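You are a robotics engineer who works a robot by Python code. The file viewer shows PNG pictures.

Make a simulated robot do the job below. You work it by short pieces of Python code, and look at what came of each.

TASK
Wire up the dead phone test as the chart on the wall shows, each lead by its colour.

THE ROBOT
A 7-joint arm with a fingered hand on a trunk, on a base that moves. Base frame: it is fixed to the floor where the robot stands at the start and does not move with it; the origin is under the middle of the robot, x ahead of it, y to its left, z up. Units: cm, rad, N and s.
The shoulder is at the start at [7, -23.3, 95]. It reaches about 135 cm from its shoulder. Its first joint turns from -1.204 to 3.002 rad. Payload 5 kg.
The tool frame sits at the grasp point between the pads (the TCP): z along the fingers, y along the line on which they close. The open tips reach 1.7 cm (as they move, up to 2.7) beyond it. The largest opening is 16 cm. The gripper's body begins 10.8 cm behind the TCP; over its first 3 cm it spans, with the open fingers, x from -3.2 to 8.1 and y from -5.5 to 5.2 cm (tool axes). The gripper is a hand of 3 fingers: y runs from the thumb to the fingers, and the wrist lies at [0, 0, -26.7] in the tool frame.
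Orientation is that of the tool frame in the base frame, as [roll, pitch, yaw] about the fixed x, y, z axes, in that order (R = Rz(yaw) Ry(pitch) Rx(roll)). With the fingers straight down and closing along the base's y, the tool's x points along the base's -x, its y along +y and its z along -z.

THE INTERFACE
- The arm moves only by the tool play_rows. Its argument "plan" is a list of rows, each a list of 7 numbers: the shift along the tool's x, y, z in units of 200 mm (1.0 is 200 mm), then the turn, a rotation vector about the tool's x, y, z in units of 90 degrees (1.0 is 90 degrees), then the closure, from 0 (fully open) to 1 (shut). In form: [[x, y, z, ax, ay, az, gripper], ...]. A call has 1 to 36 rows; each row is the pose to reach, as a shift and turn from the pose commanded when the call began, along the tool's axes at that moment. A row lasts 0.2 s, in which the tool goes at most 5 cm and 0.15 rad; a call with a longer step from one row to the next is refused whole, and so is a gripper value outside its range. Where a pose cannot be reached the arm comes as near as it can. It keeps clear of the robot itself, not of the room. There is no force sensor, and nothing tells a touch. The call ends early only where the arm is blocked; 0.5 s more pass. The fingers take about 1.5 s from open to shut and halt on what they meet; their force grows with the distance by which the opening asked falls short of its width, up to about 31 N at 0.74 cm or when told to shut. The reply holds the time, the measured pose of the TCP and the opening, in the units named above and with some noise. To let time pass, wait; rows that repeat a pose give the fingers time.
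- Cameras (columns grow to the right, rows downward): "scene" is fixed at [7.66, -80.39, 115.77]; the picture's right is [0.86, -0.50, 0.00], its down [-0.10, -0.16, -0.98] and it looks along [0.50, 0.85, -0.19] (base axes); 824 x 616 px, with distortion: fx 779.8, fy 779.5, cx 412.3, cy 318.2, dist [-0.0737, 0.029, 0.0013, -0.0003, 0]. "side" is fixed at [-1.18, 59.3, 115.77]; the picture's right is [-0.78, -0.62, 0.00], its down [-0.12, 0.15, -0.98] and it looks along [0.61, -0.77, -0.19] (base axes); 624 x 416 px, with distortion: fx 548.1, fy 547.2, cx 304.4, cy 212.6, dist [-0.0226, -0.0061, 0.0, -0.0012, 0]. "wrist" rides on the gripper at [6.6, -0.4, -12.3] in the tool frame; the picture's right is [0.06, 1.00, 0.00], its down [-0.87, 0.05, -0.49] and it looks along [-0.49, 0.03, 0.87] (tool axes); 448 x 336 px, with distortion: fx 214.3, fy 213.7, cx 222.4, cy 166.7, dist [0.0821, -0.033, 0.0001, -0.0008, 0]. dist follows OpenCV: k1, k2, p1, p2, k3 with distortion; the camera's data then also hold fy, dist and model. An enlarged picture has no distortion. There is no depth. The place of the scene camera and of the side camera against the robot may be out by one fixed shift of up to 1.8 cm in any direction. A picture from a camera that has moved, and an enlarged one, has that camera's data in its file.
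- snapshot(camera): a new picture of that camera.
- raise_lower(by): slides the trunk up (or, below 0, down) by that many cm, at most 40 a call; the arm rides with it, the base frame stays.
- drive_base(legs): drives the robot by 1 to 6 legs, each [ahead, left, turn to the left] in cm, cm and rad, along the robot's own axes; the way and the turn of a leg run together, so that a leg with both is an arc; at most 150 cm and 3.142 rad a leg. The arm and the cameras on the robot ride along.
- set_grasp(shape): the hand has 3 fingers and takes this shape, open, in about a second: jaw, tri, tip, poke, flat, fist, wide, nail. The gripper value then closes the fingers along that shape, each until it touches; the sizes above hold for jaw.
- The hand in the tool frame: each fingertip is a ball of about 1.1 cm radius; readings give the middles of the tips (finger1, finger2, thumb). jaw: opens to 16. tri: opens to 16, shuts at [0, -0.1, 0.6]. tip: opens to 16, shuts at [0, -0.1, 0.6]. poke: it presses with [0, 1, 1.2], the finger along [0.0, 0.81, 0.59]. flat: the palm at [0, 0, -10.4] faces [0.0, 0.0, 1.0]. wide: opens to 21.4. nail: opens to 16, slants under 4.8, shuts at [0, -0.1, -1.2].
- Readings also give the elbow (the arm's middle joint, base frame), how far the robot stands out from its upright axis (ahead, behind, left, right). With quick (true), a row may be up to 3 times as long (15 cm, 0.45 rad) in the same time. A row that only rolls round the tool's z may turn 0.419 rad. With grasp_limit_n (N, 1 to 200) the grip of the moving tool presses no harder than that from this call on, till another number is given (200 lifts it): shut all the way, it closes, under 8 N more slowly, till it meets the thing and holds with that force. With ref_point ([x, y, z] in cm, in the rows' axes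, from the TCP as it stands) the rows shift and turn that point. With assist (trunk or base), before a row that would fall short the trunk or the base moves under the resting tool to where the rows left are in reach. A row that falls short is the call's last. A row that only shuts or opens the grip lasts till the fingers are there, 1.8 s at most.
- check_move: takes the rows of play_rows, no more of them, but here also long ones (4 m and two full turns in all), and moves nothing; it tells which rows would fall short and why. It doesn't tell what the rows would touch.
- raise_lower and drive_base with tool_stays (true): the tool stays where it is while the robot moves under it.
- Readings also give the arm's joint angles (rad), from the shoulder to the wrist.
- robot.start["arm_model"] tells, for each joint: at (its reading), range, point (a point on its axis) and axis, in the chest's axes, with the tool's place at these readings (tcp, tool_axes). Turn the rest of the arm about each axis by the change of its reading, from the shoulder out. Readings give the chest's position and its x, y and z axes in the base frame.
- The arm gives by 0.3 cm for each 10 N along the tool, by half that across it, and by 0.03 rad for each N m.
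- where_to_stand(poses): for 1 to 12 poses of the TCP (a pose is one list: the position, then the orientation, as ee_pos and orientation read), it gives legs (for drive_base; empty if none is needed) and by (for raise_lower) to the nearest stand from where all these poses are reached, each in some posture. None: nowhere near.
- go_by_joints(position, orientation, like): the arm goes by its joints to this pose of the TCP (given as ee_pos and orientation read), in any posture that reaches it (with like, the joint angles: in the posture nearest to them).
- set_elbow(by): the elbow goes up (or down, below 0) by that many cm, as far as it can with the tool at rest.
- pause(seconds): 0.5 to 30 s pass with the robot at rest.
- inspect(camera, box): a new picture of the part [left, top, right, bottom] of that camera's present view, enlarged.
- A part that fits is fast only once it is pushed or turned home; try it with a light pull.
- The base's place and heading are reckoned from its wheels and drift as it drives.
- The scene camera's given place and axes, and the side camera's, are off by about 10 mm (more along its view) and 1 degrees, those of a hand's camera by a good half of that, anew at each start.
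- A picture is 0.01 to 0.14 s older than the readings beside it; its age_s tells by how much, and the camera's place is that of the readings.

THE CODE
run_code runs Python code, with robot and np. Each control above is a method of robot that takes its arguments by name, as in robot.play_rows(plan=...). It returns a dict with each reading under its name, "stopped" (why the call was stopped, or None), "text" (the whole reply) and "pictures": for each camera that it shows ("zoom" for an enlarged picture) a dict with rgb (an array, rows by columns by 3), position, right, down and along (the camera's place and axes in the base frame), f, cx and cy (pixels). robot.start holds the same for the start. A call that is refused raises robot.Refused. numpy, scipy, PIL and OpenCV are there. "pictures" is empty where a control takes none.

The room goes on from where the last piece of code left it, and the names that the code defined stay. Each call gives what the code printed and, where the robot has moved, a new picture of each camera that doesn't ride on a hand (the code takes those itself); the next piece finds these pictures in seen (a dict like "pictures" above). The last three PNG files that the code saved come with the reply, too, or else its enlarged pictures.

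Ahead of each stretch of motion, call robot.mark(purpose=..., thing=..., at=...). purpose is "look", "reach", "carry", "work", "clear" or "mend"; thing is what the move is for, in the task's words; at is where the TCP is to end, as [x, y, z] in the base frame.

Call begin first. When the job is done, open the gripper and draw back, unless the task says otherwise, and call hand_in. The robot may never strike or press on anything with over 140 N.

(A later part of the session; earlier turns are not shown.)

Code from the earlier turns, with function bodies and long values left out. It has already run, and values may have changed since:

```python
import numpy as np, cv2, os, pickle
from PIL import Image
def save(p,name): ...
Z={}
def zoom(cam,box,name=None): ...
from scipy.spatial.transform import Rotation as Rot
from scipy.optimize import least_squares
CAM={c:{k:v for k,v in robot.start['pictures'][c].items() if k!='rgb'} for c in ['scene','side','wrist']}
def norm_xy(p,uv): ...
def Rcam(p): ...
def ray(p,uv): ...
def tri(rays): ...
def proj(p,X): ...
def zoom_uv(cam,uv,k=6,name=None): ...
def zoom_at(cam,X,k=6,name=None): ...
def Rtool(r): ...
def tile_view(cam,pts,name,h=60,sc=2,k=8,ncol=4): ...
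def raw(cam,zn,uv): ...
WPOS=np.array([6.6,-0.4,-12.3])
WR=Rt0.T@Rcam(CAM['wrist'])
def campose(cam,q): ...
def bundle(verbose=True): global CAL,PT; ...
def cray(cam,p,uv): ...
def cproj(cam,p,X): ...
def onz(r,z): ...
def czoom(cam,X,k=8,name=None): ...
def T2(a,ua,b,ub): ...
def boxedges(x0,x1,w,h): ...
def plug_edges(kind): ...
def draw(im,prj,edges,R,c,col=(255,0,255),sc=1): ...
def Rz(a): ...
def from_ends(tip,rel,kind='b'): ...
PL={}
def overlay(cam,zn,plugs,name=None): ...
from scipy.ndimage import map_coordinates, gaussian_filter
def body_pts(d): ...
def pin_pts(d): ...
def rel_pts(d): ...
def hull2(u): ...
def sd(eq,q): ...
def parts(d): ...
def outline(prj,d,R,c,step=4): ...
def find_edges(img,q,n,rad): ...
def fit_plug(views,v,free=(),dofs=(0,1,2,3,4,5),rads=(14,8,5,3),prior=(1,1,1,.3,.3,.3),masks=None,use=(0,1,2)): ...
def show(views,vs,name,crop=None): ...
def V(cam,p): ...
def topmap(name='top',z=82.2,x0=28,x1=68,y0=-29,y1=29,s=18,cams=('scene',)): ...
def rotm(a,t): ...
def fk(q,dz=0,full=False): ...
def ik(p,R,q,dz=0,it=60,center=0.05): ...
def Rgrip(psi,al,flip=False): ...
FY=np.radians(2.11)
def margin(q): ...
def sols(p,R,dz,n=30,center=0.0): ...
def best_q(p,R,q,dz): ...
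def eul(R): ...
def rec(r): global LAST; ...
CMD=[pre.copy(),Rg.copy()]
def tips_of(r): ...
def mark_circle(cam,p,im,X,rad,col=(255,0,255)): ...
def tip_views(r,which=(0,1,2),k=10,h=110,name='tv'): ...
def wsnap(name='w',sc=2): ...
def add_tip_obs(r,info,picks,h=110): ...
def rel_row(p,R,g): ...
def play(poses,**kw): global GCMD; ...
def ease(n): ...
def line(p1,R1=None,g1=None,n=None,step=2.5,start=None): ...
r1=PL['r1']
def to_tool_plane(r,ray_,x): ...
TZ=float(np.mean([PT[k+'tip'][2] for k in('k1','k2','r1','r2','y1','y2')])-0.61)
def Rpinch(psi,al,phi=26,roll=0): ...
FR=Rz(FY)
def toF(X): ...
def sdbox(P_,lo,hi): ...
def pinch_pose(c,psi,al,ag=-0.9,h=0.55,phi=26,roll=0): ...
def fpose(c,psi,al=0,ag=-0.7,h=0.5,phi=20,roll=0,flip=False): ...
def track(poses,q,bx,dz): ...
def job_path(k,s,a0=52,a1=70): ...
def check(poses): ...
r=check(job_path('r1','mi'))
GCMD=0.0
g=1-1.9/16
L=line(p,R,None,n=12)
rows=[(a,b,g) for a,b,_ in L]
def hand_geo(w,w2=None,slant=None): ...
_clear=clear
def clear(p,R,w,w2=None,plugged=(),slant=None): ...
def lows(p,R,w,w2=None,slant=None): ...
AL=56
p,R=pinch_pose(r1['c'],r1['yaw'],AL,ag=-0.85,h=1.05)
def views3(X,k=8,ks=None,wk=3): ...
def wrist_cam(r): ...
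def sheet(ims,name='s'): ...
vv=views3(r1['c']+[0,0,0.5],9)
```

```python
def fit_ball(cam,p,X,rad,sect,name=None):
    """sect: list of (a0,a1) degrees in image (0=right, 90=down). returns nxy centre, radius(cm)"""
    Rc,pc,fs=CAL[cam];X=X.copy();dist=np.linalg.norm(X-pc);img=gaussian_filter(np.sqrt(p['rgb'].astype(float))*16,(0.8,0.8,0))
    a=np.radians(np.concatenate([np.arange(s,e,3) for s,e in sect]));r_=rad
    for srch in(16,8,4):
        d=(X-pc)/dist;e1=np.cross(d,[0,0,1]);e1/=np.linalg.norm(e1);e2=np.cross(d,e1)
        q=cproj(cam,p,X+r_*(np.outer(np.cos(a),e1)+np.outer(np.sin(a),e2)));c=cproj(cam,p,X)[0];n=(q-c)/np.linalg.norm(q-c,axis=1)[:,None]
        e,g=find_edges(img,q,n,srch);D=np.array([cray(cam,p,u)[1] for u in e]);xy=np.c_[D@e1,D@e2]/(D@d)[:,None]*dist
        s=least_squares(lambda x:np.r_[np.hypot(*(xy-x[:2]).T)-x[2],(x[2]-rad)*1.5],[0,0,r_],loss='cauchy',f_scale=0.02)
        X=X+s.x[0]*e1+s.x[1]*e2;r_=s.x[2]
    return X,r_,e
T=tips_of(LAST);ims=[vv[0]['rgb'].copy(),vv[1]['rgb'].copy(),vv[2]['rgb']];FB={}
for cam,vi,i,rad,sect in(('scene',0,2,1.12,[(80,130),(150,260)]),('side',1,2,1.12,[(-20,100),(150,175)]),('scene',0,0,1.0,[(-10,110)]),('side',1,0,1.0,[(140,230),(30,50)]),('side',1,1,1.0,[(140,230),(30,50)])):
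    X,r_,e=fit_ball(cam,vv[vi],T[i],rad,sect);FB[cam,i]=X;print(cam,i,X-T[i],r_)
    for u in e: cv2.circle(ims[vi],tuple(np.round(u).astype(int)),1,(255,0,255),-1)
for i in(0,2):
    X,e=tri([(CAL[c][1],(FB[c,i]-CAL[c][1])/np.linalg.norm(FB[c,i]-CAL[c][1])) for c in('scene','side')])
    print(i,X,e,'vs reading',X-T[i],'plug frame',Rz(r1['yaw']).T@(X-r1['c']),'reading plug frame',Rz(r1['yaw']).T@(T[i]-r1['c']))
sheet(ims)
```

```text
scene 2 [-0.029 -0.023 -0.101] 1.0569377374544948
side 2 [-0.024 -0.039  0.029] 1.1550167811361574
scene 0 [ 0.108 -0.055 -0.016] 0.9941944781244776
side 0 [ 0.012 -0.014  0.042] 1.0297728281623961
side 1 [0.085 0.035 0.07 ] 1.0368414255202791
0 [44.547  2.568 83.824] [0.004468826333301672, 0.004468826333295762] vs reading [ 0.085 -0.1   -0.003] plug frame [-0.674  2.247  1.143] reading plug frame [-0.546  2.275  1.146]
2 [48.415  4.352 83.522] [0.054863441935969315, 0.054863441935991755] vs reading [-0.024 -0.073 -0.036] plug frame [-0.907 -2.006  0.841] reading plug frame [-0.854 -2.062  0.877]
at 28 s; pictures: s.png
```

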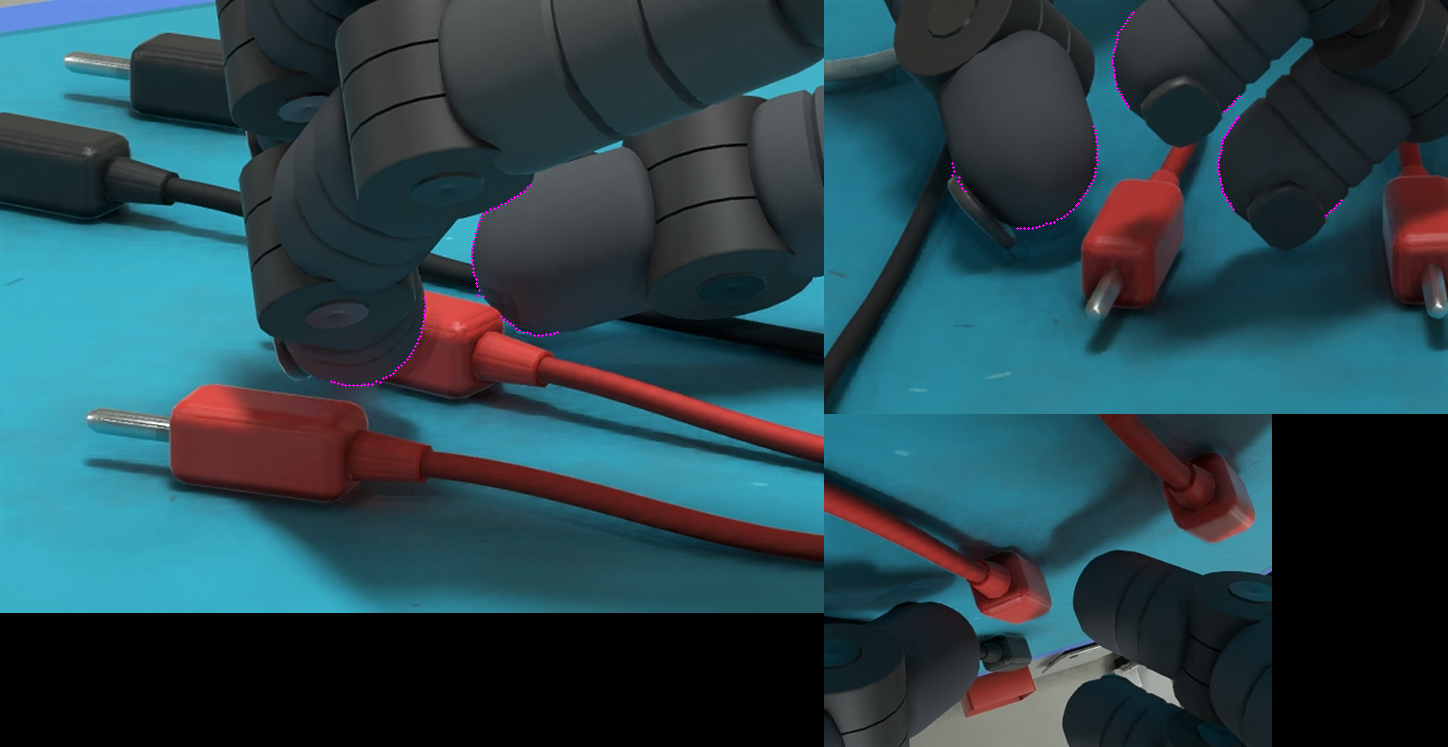

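```python
Rp=Rz(r1['yaw'])
p,R=pinch_pose(r1['c']+Rp@np.array([-0.08,-0.18,0]),r1['yaw'],AL,ag=-0.85,h=0.76,roll=-3)
print(lows(p,R,1.85));print(lows(p,R,0.75,0))
play(line(p,R,None,n=2))
print('tips in plug frame',(tips_of(LAST)-r1['c'])@Rp)
play([(p,R,1.0)],grasp_limit_n=6)
print('tips in plug frame',(tips_of(LAST)-r1['c'])@Rp)
vv=views3(r1['c']+[0,0,0.5],9);sheet(vv)
```

```text
[('tnail', -0.02), ('td', 0.17), ('f1nail', 0.2), ('tdrum', 0.21), ('f1d', 0.39), ('tm', 0.82), ('f1drum', 1.25)]
[('f1nail', 0.03), ('tnail', 0.16), ('f1d', 0.22), ('td', 0.34), ('tdrum', 0.38), ('tm', 1.0), ('f1drum', 1.08)]
t 28.9 stopped None pos [46.97, 3.51, 84.43] ori [2.624, 0.877, -1.757] w 1.82
  tips [[1.53, 1.96, 0.6], [-1.48, 2.06, 0.63], [-0.02, -2.11, 0.5]] 
  q [0.951, 0.716, -1.735, 1.799, -0.627, 0.304, -0.724] elbow [43.25, -56.99, 125.37] trunk [-91.0, 3.0] base [0.36, -0.04, -0.003]
  err [-0.064 -0.057  0.119] rot err [ 0.003  0.001 -0.   ]
tips in plug frame [[-0.763  2.053  0.859]
 [ 0.791  0.944  3.188]
 [-1.066 -2.292  0.819]]
t 30.0 stopped None pos [46.95, 3.48, 84.41] ori [2.62, 0.875, -1.758] w 0.27
  tips [[1.51, 1.48, 0.69], [-1.5, 0.9, 0.62], [-0.04, -1.19, 0.42]] 
  q [0.953, 0.714, -1.735, 1.798, -0.63, 0.304, -0.721] elbow [43.25, -56.99, 125.37] trunk [-91.0, 3.0] base [0.36, -0.04, -0.003]
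  err [-0.084 -0.087  0.099] rot err [0.002 0.004 0.002]
tips in plug frame [[-0.817  1.638  0.659]
 [ 0.492 -0.096  2.823]
 [-0.912 -1.421  1.146]]
at 30 s; pictures: scene, side, s.png
```

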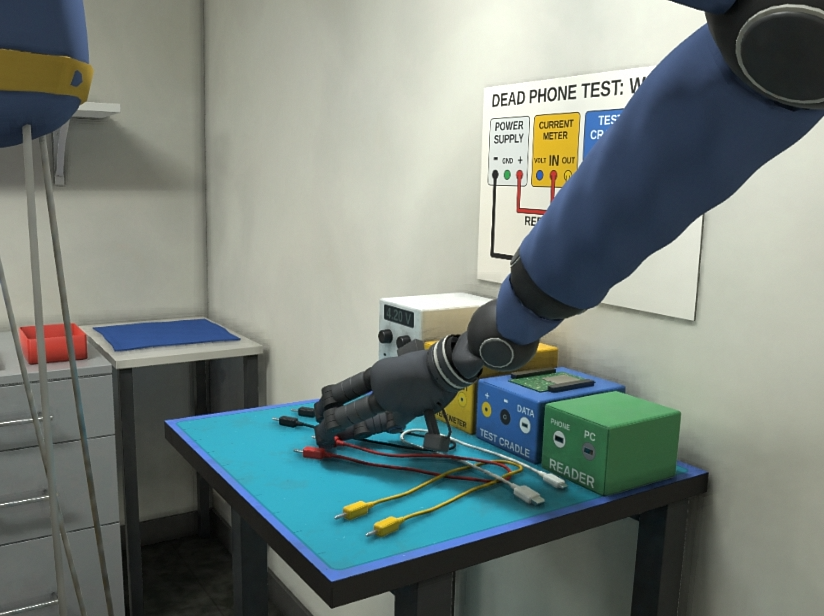

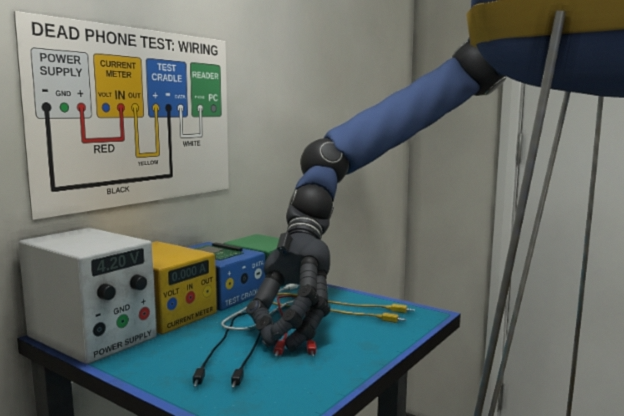

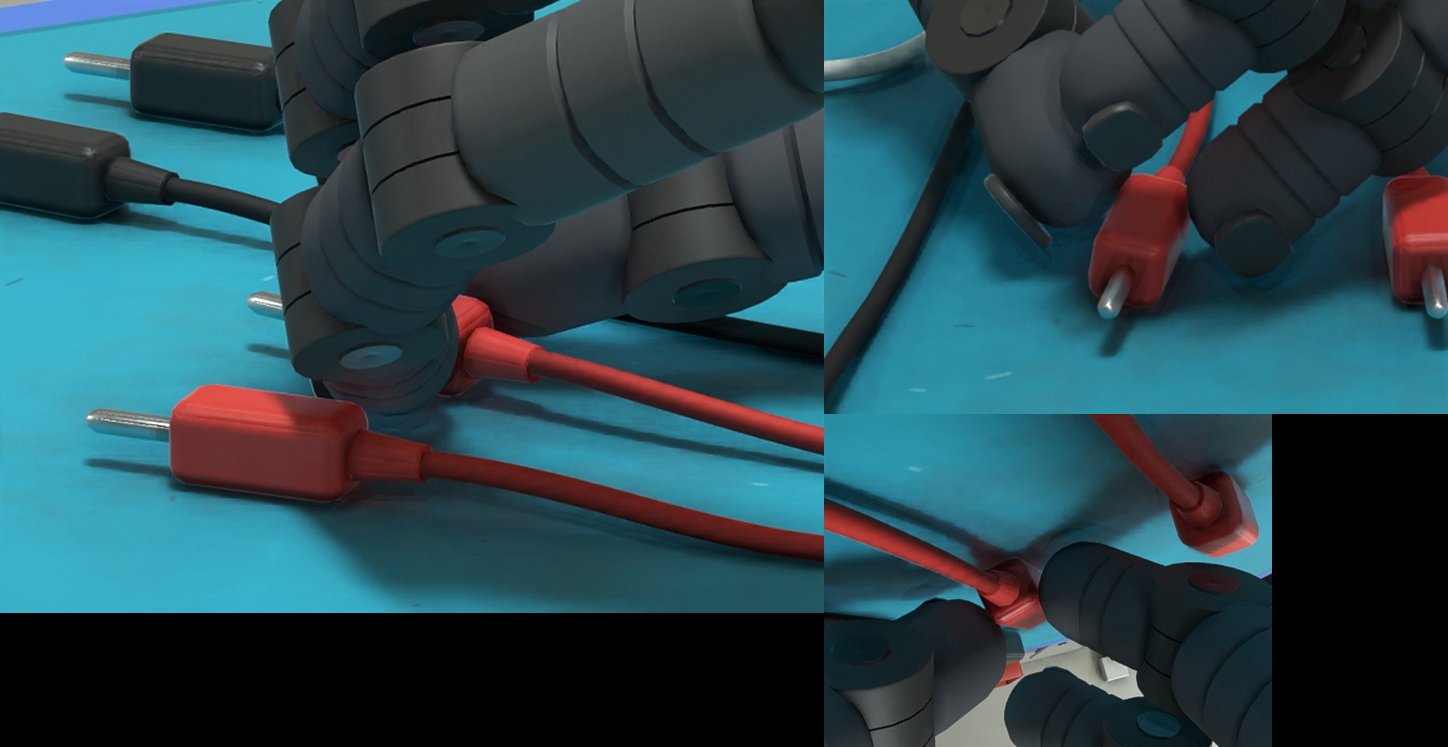

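```python
def about(p,R,pt,axis,deg):
    Q=Rot.from_rotvec(np.array(axis)/np.linalg.norm(axis)*np.radians(deg)).as_matrix();return pt+Q@(p-pt),Q@R
T=tips_of(LAST)
p,R=about(CMD[0],CMD[1],T[0],Rp[:,0],6.5)
print(lows(p,R,0.6,0))
play(line(p,R,1.0,n=3))
print('tips in plug frame',(tips_of(LAST)-r1['c'])@Rp)
vv=views3(r1['c']+[0,0,0.5],12,wk=5);sheet(vv)
```

```text
[('tnail', -0.24), ('tdrum', -0.11), ('td', -0.02), ('f1nail', -0.01), ('f1d', 0.18), ('tm', 0.5), ('f1drum', 1.26)]
t 31.0 stopped None pos [47.18, 3.6, 84.13] ori [2.5, 0.801, -1.851] w 0.06
  tips [[1.51, 1.48, 0.69], [-1.48, 0.71, 0.43], [0.03, -1.06, 0.38]] 
  q [0.967, 0.682, -1.733, 1.761, -0.693, 0.346, -0.639] elbow [44.48, -56.1, 125.32] trunk [-91.0, 3.0] base [0.36, -0.04, -0.003]
  err [ 0.061 -0.012  0.058] rot err [ 0.001 -0.001 -0.002]
tips in plug frame [[-0.813  1.483  0.596]
 [ 0.279 -0.643  2.568]
 [-0.956 -1.464  0.774]]
at 31 s; pictures: scene, side, s.png
```

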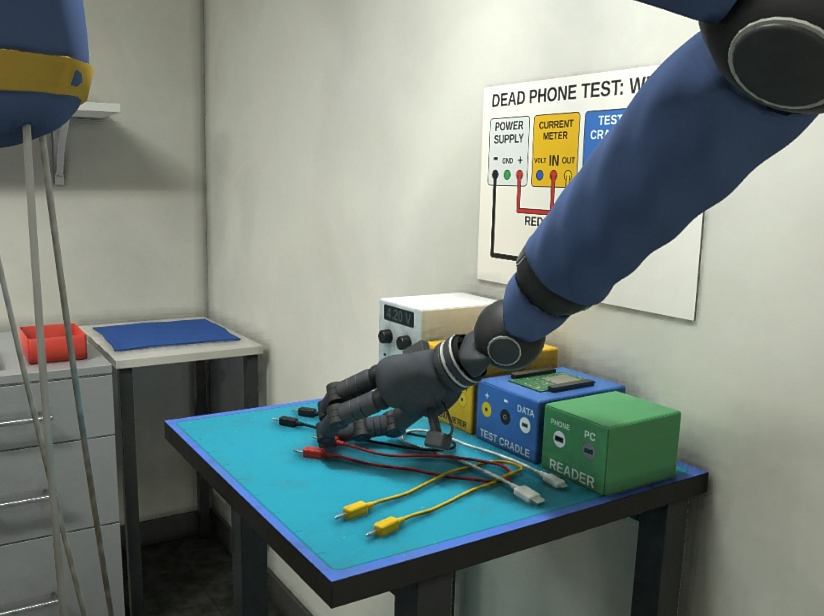

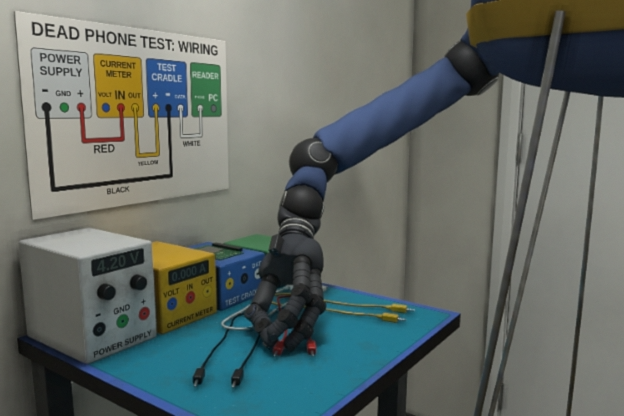

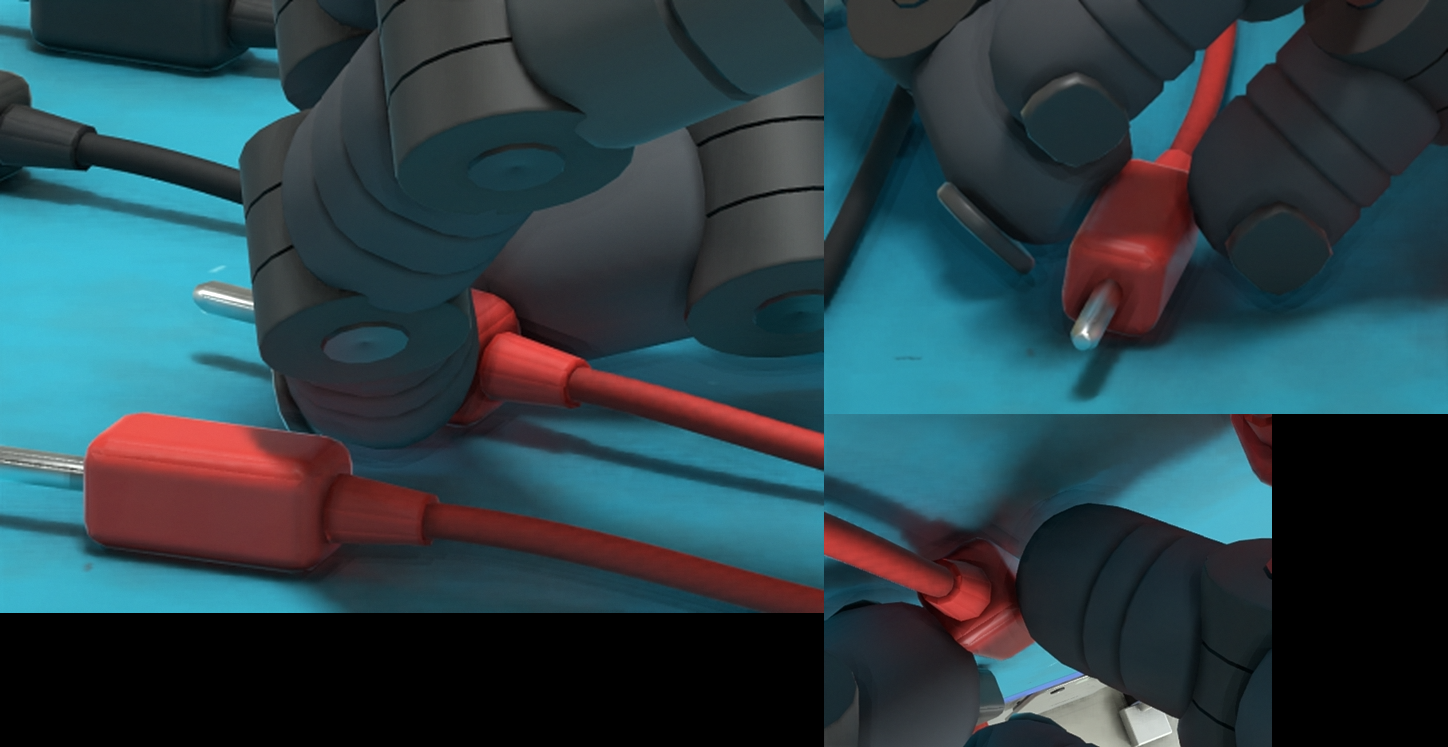

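```python
robot.mark(purpose='carry',thing='red lead, first plug to the meter IN socket',at=[float(v) for v in PT['mi']+[-3,0,1.5]])
play(line(CMD[0]+[0,0,3.0],None,1.0,n=5),grasp_limit_n=10)
vv=views3(r1['c']+[0,0,3.3],10,wk=4);sheet(vv)
print('tips in plug frame',(tips_of(LAST)-r1['c']-[0,0,3])@Rp)
```

```text
t 32.2 stopped None pos [47.02, 3.73, 86.89] ori [2.504, 0.8, -1.847] w 0.09
  tips [[1.4, 1.35, 0.62], [-1.48, 0.71, 0.43], [0.07, -1.18, 0.54]] 
  q [0.995, 0.7, -1.728, 1.812, -0.698, 0.335, -0.6] elbow [44.54, -56.56, 126.66] trunk [-91.0, 3.0] base [0.36, -0.04, -0.003]
  err [-0.099  0.118 -0.182] rot err [-0.    -0.003 -0.001]
tips in plug frame [[-0.663  1.394  0.417]
 [ 0.472 -0.56   2.324]
 [-0.684 -1.465  0.367]]
at 32 s; pictures: scene, side, s.png
```

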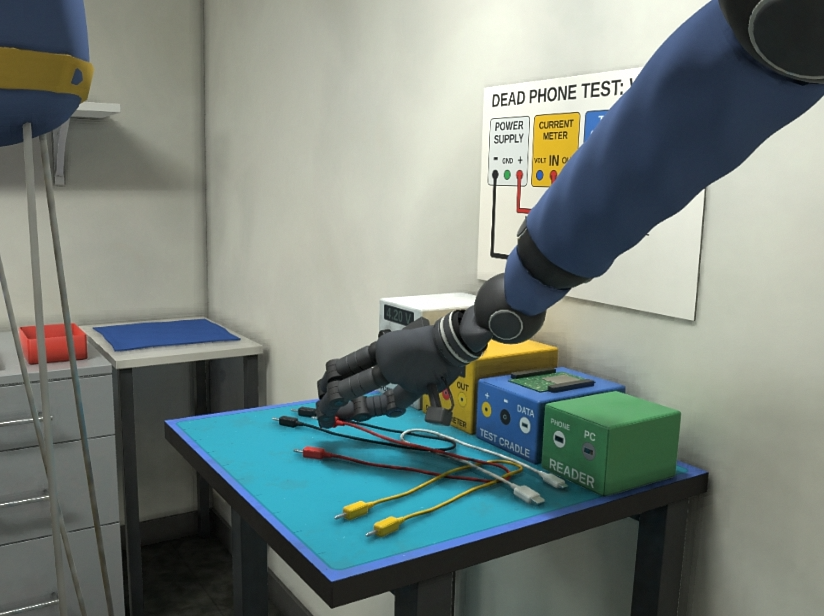

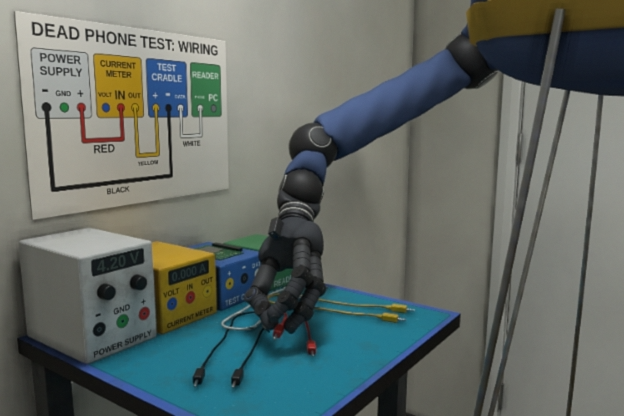

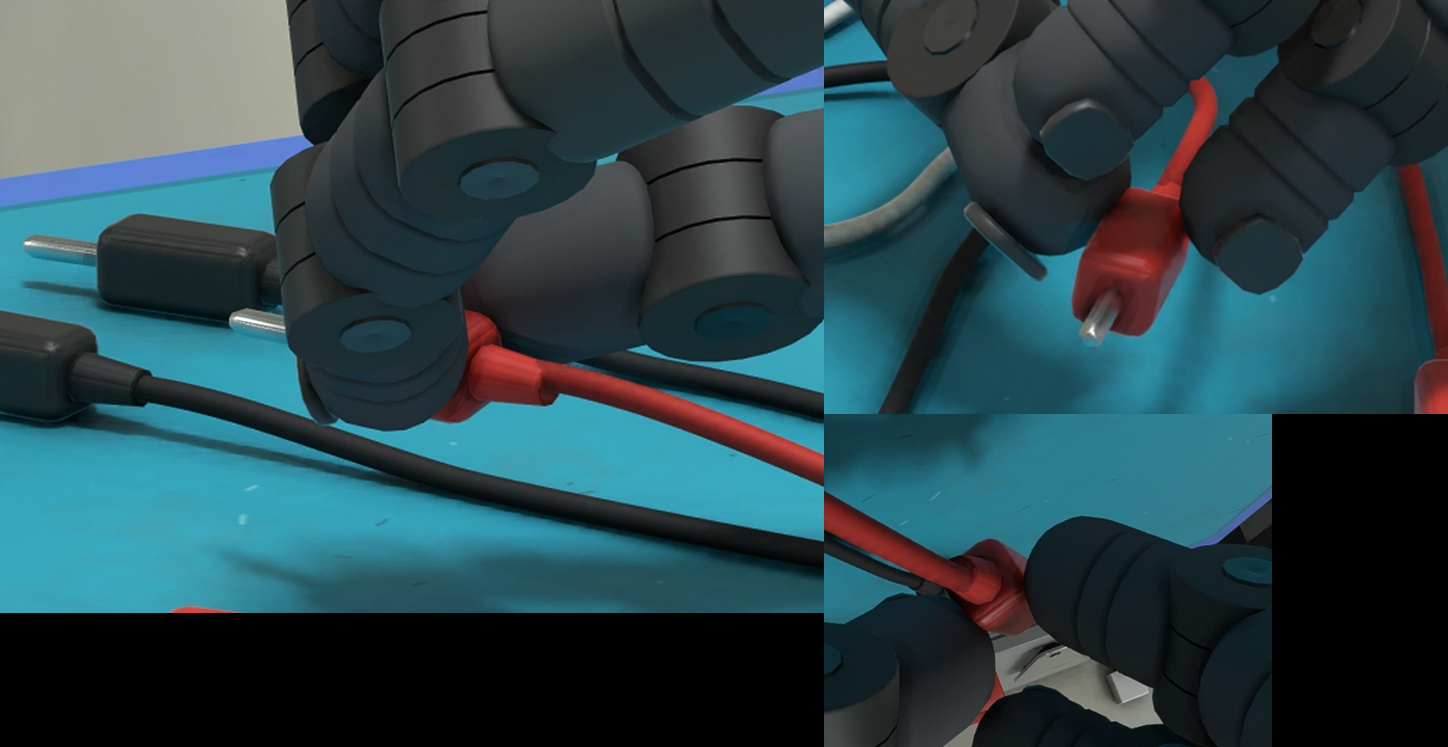

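```python
tip,e=tri([cray('scene',vv[0],(231,320)),cray('side',vv[1],(267,336))]);print(tip,e)
rel,e=tri([cray('scene',vv[0],(548,381)),cray('side',vv[1],(349,180))]);print(rel,e)
v0=from_ends(tip,rel);print(v0['len'],np.degrees(v0['yaw']),v0['R'][:,0],v0['c'])
v0['R']=v0['R']@Rot.from_euler('x',np.radians(-15)).as_matrix()
def hand_mask(cam,p,r,grow=0.05):
    """true where a point of the picture is not hidden by / on the hand"""
    ft=np.array(r['fingertips']);w1=2*(ft[0,1]-1.1);w2=2*(ft[1,1]-1.1);wt=2*(-ft[2,1]-1.2)
    G,lab=hand_geo(w1,w2);Gt,_=hand_geo(wt);it=np.array([l.startswith('t') for l in lab]);G[it]=Gt[it]
    X=G[:,:3]@Rtool(r).T+np.array(r['ee_pos']);u=cproj(cam,p,X);d=np.linalg.norm(X-CAL[cam][1],axis=1);rad=(np.maximum(G[:,3],0.3)+grow)*p['f']/d
    def m(q,dmax=1e9): 
        s=d<dmax
        return (np.linalg.norm(q[:,None]-u[None,s],axis=2)>rad[None,s]).all(1)
    return m
def fit_held(v,ims,r,rads=(10,6,4,3),**kw):
    views=[V('scene',ims[0]),V('side',ims[1])];ms=[]
    for cam,p in(('scene',ims[0]),('side',ims[1])):
        m=hand_mask(cam,p,r);dm=np.linalg.norm(v['c']-CAL[cam][1])+1.2
        ms.append(lambda q,m=m,dm=dm:m(q,dm))
    f=fit_plug(views,v,rads=rads,masks=ms,**kw);return f,views
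f,views=fit_held(v0,vv,LAST);print(f['c'],np.degrees(Rot.from_matrix(f['R']).as_euler('xyz')),f['med'],f['n'],'tip',f['c']+f['R'][:,0]*2.69)
show(views,[f],'o1')
print('tips in plug frame',(tips_of(LAST)-f['c'])@f['R'])
```

```text
[44.839  6.685 85.282] [0.01620966328546242, 0.016209663285473273]
[47.183  2.215 85.463] [0.07206776598743168, 0.07206776598738988]
5.050097915501712 117.67047294882464 [-0.464  0.885 -0.036] [46.088  4.304 85.379]
[46.13   4.35  85.304] [-13.166   0.561 118.466] 0.697791812437174 136 tip [44.848  6.714 85.277]
tips in plug frame [[-0.817  1.172  1.082]
 [ 0.28  -1.178  2.502]
 [-0.865 -1.6    0.382]]
at 32 s; pictures: o1.png
```

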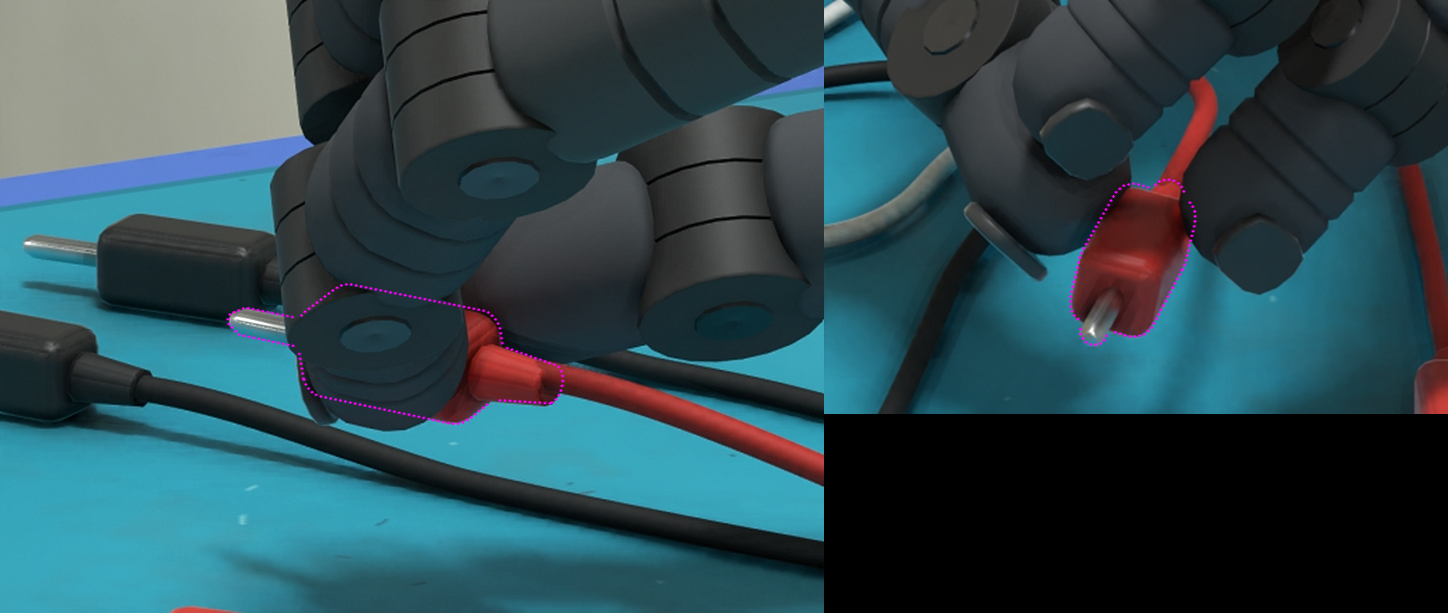

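```python
def inhand(f,r): 
    R=Rtool(r);return R.T@(f['c']-np.array(r['ee_pos'])),R.T@f['R']
def tool_for(c,Rp_,H): R=Rp_@H[1].T;return c-R@H[0],R
def plug_now(H,r=None,kind='b'):
    r=r or LAST;R=Rtool(r);return dict(c=np.array(r['ee_pos'])+R@H[0],R=R@H[1],kind=kind)
def Rx(d): return Rot.from_euler('x',np.radians(d)).as_matrix()
H=inhand(f,LAST);H_r1=H
def carry_path(H,c1,roll1,n,lift=2.5,dyaw=None,back=3.0,g=1.0,pitch1=0):
    c0=CMD[0]+CMD[1]@H[0];R0=CMD[1]@H[1];e0=Rot.from_matrix(R0).as_euler('xyz')
    y0=e0[2]
    if y0<np.radians(-120): y0+=2*np.pi
    e0=np.array([e0[0],e0[1],y0]);e1=np.array([np.radians(roll1),np.radians(pitch1),FY]);out=[]
    b1=c0+[0,0,lift]+(c1-c0)*0.2;b2=c1+FR@np.array([-back,0,0])+[0,0,lift*0.5]-(c1-c0)*0.15
    for t in ease(n):
        c=(1-t)**3*c0+3*(1-t)**2*t*b1+3*(1-t)*t*t*b2+t**3*c1;tr=min(1,t*1.06)
        p,R=tool_for(c,Rot.from_euler('xyz',e0+(e1-e0)*tr).as_matrix(),H);out.append((p,R,g))
    return out
def path_clear(rows,w=0.2,w2=-0.7,plugged=()):
    worst={}
    for p,R,g in rows:
        for k,v in clear(p,R,w,w2,plugged).items():
            if k not in worst or v[0]<worst[k][0]: worst[k]=v
    st_=[(CMD[0],CMD[1],0)]+rows
    return worst,max(np.linalg.norm(a[0]-b[0]) for a,b in zip(st_,st_[1:])),max(np.linalg.norm(Rot.from_matrix(a[1]@b[1].T).as_rotvec()) for a,b in zip(st_,st_[1:]))
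c1=PT['mi']+FR@np.array([-2.69-0.9,0,0])
rows=carry_path(H,c1,-3,22);print(path_clear(rows))
def pivot_pose(H,c,Rp_,deg,pt=(-0.85,0,0.5)):
    p,R=tool_for(c,Rp_,H);return about(p,R,c+Rp_@np.array(pt),Rp_[:,1],-deg)
for dep,deg in((0.6,0),(0.7,0),(1.0,8),(1.39,18),(1.39,15)):
    pp=pivot_pose(H,PT['mi']+FR@np.array([-2.69+dep,0,0]),FR@Rx(-3),deg);print(dep,deg,clear(*pp,0.3,-0.7),np.degrees(np.arccos(-pp[1][2,2])))
r=robot.check_move(plan=[rel_row(*w) for w in rows]+[rel_row(*pp,1.0)]);print(r['text'])
if 'every row is in reach' in r['text']:
    play(rows)
    vv=views3(PT['mi']+FR@np.array([-1.8,0,0.3]),11,wk=4);sheet(vv)
```

```text
({}, np.float64(0.7586585504978419), np.float64(0.12266696076032915))
0.6 0 {'meter': (0.3, 'f2nail')} 57.393569018347165
0.7 0 {'meter': (0.2, 'f2nail')} 57.393569018347165
1.0 8 {'meter': (0.13, 'f2nail')} 65.30267484341302
1.39 18 {'meter': (0.08, 'f2nail')} 75.1913361485298
1.39 15 {'meter': (-0.03, 'f2nail')} 72.22484166710383
every row is in reach
fingertips at the last pose, as now bent (base frame): [[61.6, 6.4, 87.3], [62.4, 4.1, 89.2], [61.8, 3.4, 86.9]]
t 37.1 stopped None pos [59.47, 4.39, 87.82] ori [2.333, 0.672, 2.284] w 0.03
  tips [[1.54, 0.67, 0.37], [-1.48, 0.71, 0.43], [0.04, -0.98, 0.4]] 
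  q [0.251, 0.433, -1.396, 2.004, 1.168, -0.885, -0.738] elbow [20.65, -43.74, 101.23] trunk [-91.0, 3.0] base [0.36, -0.04, -0.003]
  err [ 0.054  0.179 -0.171] rot err [ 0.002  0.002 -0.005]
at 37 s; pictures: scene, side, s.png
```

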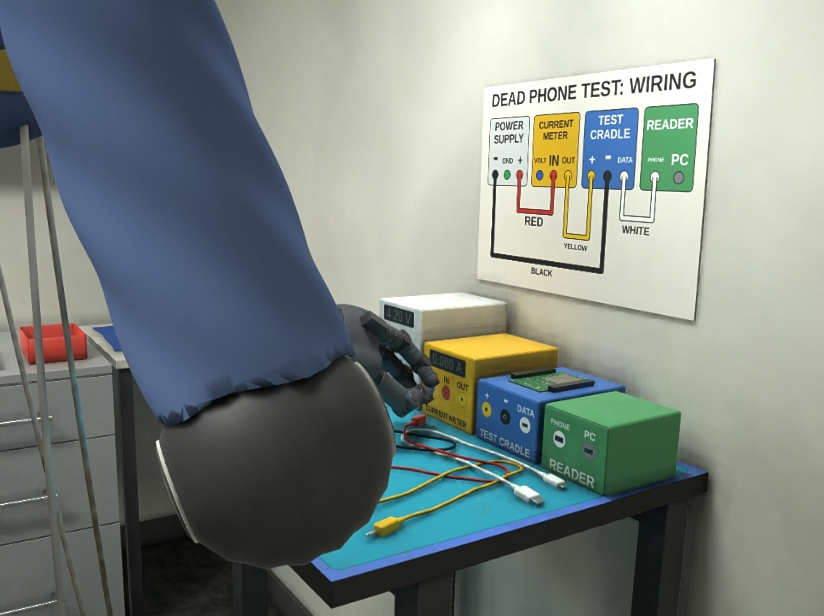

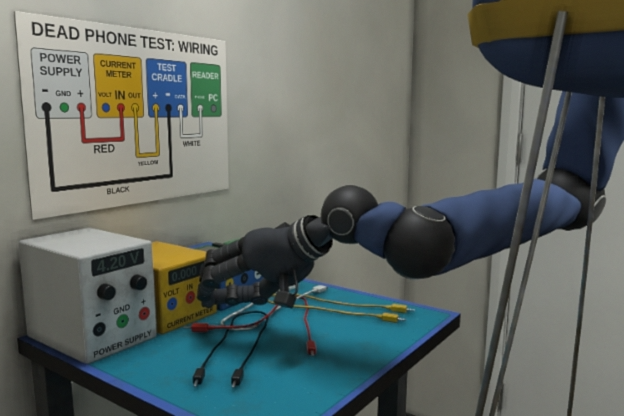

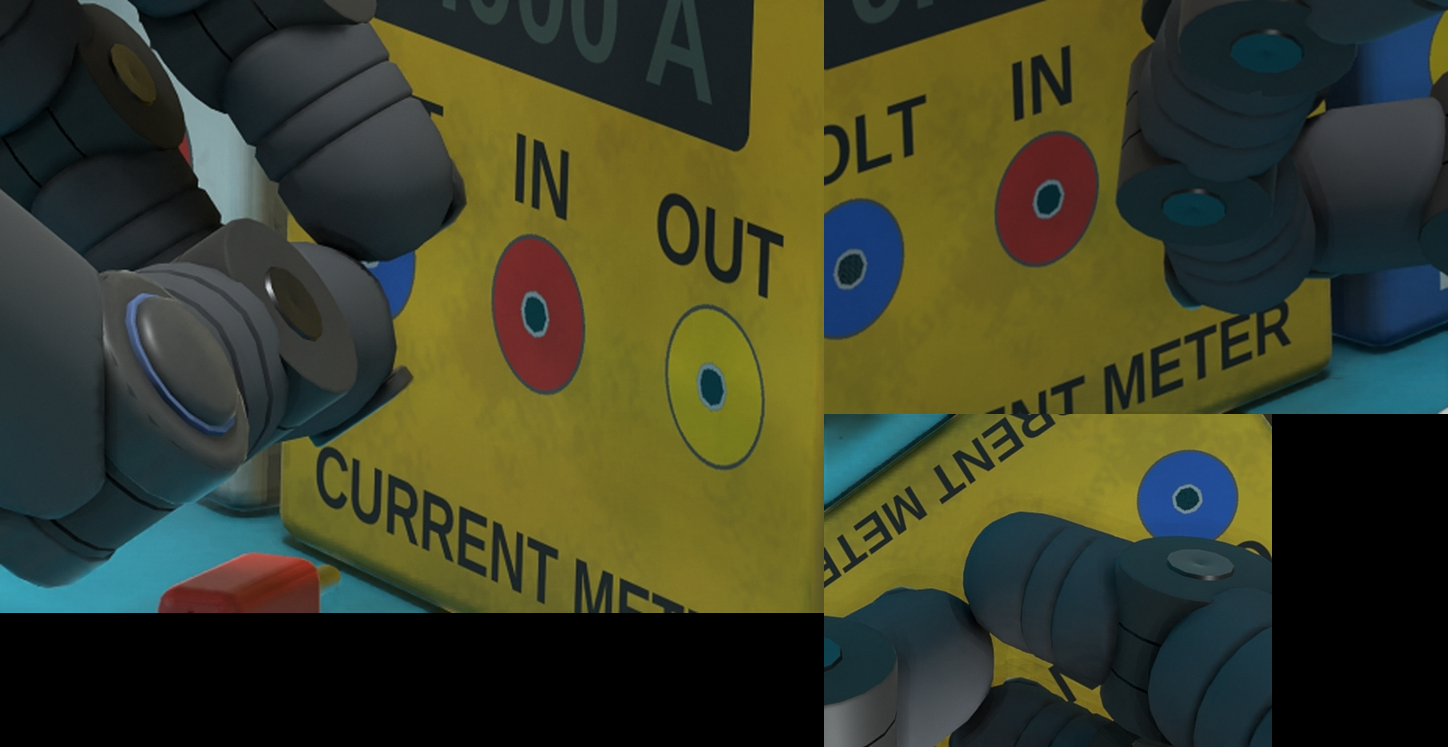

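```python
a=czoom('scene',[59,5,83],7,'a');b=czoom('side',[58,5,83],5,'b');wsnap()
```

```text
at 37 s; pictures: a.png, b.png, w.png
```

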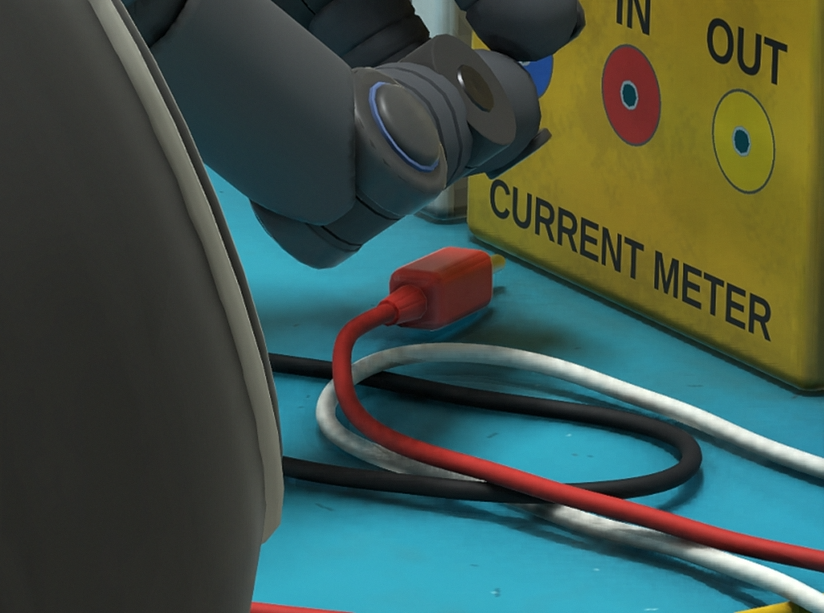

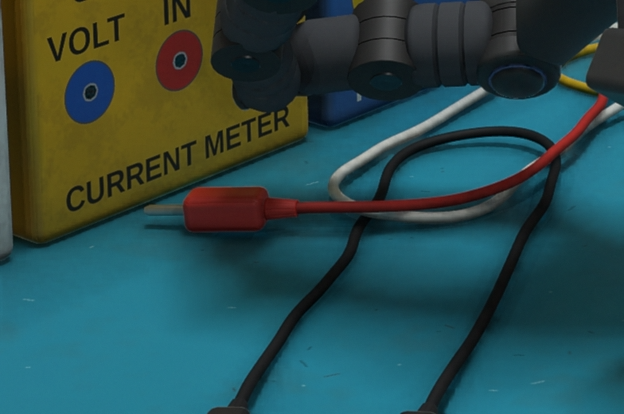

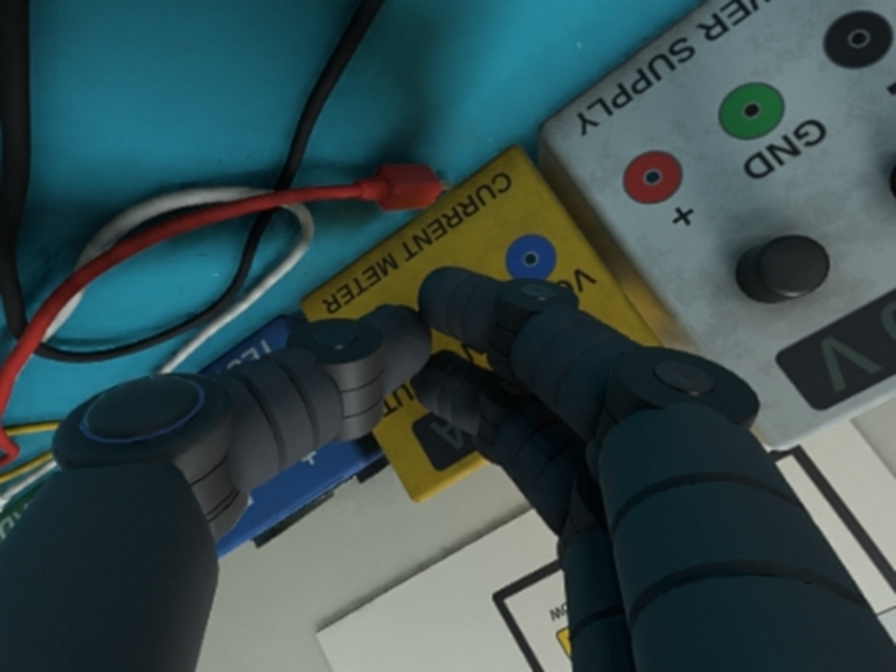

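```python
tip,e=tri([cray('scene',Z['a'],(503,261)),cray('side',Z['b'],(144,209))]);print(tip,e)
rel,e=tri([cray('scene',Z['a'],(390,310)),cray('side',Z['b'],(299,207))]);print(rel,e)
v0=from_ends(tip,rel);print(v0['len'])
f=fit_plug([V('scene','a'),V('side','b')],v0,rads=(8,5,3));print(f['c'],np.degrees(Rot.from_matrix(f['R']).as_euler('xyz')),f['med'])
show([V('scene','a'),V('side','b')],[f],'o1');PL['r1']={k:f[k] for k in('c','R','yaw','kind')};r1=PL['r1']
Rv=Rgrip(np.radians(15),0);pv=np.array([57.3,6.3,89.5])
rows=line(pv,Rv,1.0);print(len(rows),path_clear(rows));print(clear(pv,Rv,16,slant=(-0.3,-0.15)))
print(robot.check_move(plan=[rel_row(*w) for w in rows])['text'])
for ps in(20,28,35):
    R=Rgrip(np.radians(ps),0);print(ps,clear(r1['c']+Rz(r1['yaw'])@np.array([-1.3,0,1.3]),R,2.2,slant=(1.3,1.3)))
```

```text
[62.8    7.746 82.562] [0.008099706725356502, 0.008099706725361273]
[58.549  5.077 82.896] [0.03738739816921163, 0.037387398169195514]
5.03099039295468
[60.497  6.377 82.721] [ 2.311  3.46  32.083] 0.5161050067005704
12 ({}, np.float64(0.34540798942018414), np.float64(0.13153352438021287))
{}
every row is in reach
fingertips at the last pose, as now bent (base frame): [[55.6, 6.6, 89.0], [58.5, 7.4, 88.9], [57.5, 5.4, 89.0]]
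20 {'table': (0.06, 'tnail'), 'meter': (1.44, 'tdrum')}
28 {'table': (0.06, 'tnail'), 'meter': (0.76, 'tdrum')}
35 {'table': (0.06, 'tnail'), 'meter': (0.21, 'tdrum')}
at 37 s; pictures: scene, side, o1.png
```

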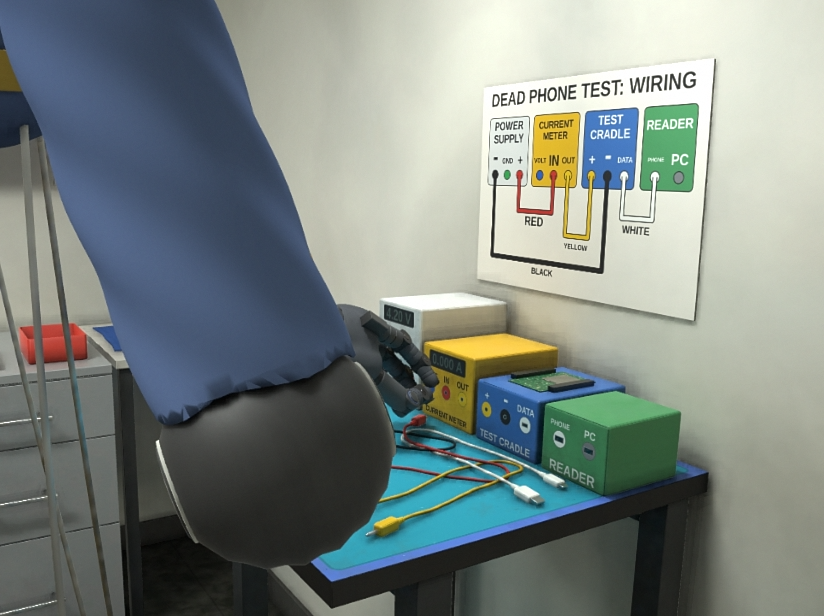

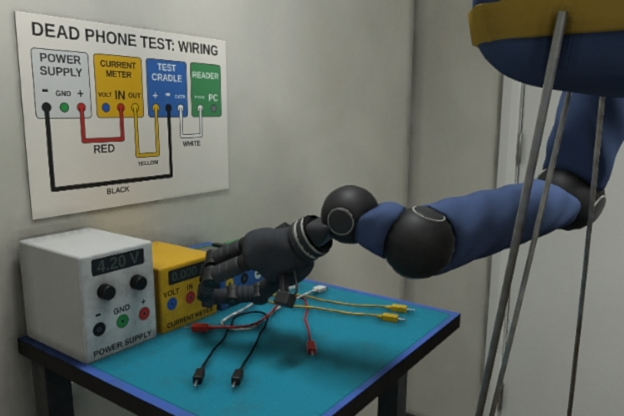

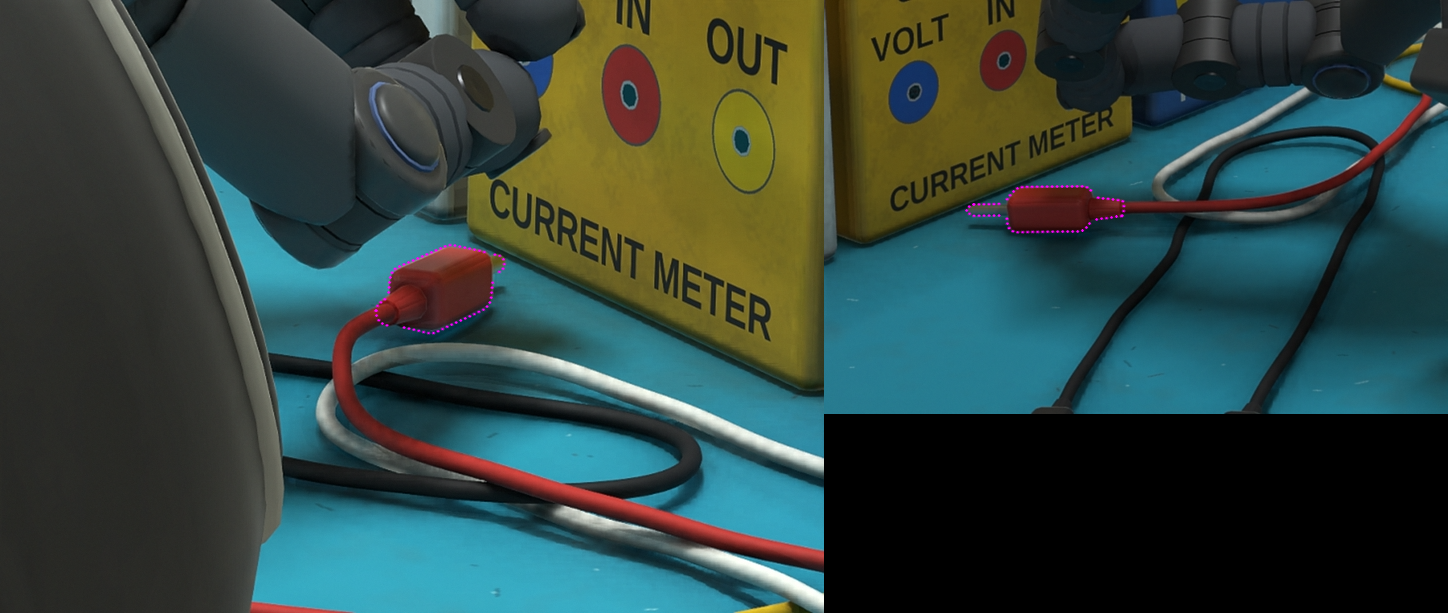

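```python
robot.mark(purpose='mend',thing='red lead, plug that slipped',at=[float(v) for v in r1['c']+Rz(r1['yaw'])@np.array([-1.3,0,0])])
play(rows)
rec(robot.set_grasp(shape='nail'));GCMD=0.0
g=1-2.3/16
Rn=Rgrip(np.radians(28),0);pn=r1['c']+Rz(r1['yaw'])@np.array([-1.9,0,4.3])
L=[(CMD[0]+[0,0,0],CMD[1],g)]
play(L)
play(line(pn,Rn,g,n=5))
vv=views3(CMD[0]+[0,0,0.5],5,wk=2);sheet(vv)
```

```text
t 40.1 stopped None pos [57.21, 6.18, 89.32] ori [3.13, 0.021, -2.896] w 0.03
  tips [[1.54, 0.54, 0.48], [-1.46, 0.57, 0.39], [0.01, -0.56, 0.26]] 
  q [0.073, -0.077, -0.497, 1.93, -0.072, -2.009, -1.251] elbow [14.39, -17.14, 96.51] trunk [-91.0, 3.0] base [0.36, -0.04, -0.003]
  err [-0.09 -0.12 -0.18] rot err [ 0.016 -0.017 -0.016]
t 41.0 stopped None pos [57.21, 6.22, 89.35] ori [3.13, 0.021, -2.896] w 15.97
  tips [[1.48, 8.23, 0.91], [-1.56, 8.75, 0.76], [0.1, -8.74, 0.66]] 
  q [0.073, -0.077, -0.497, 1.93, -0.072, -2.007, -1.251] elbow [14.58, -16.99, 96.65] trunk [-91.0, 3.0] base [0.36, -0.04, -0.003]
t 43.9 stopped None pos [57.21, 6.22, 89.34] ori [3.13, 0.021, -2.896] w 2.36
  tips [[1.55, 2.08, -1.16], [-1.53, 2.09, -1.2], [0.02, -2.39, -1.48]] 
  q [0.073, -0.077, -0.497, 1.93, -0.072, -2.007, -1.251] elbow [14.2, -17.02, 96.59] trunk [-91.0, 3.0] base [0.36, -0.04, -0.003]
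  err [-0.09 -0.08 -0.16] rot err [ 0.016 -0.017 -0.016]
t 45.4 stopped None pos [58.83, 5.34, 86.83] ori [3.135, 0.016, -2.671] w 2.3
  tips [[1.55, 2.16, -1.17], [-1.62, 2.25, -1.26], [0.11, -2.36, -1.26]] 
  q [0.068, -0.098, -0.44, 1.874, -0.145, -1.965, -1.463] elbow [14.2, -16.26, 96.6] trunk [-91.0, 3.0] base [0.36, -0.04, -0.003]
  err [-0.057 -0.028 -0.191] rot err [ 0.013 -0.011 -0.018]
at 45 s; pictures: scene, side, s.png
```

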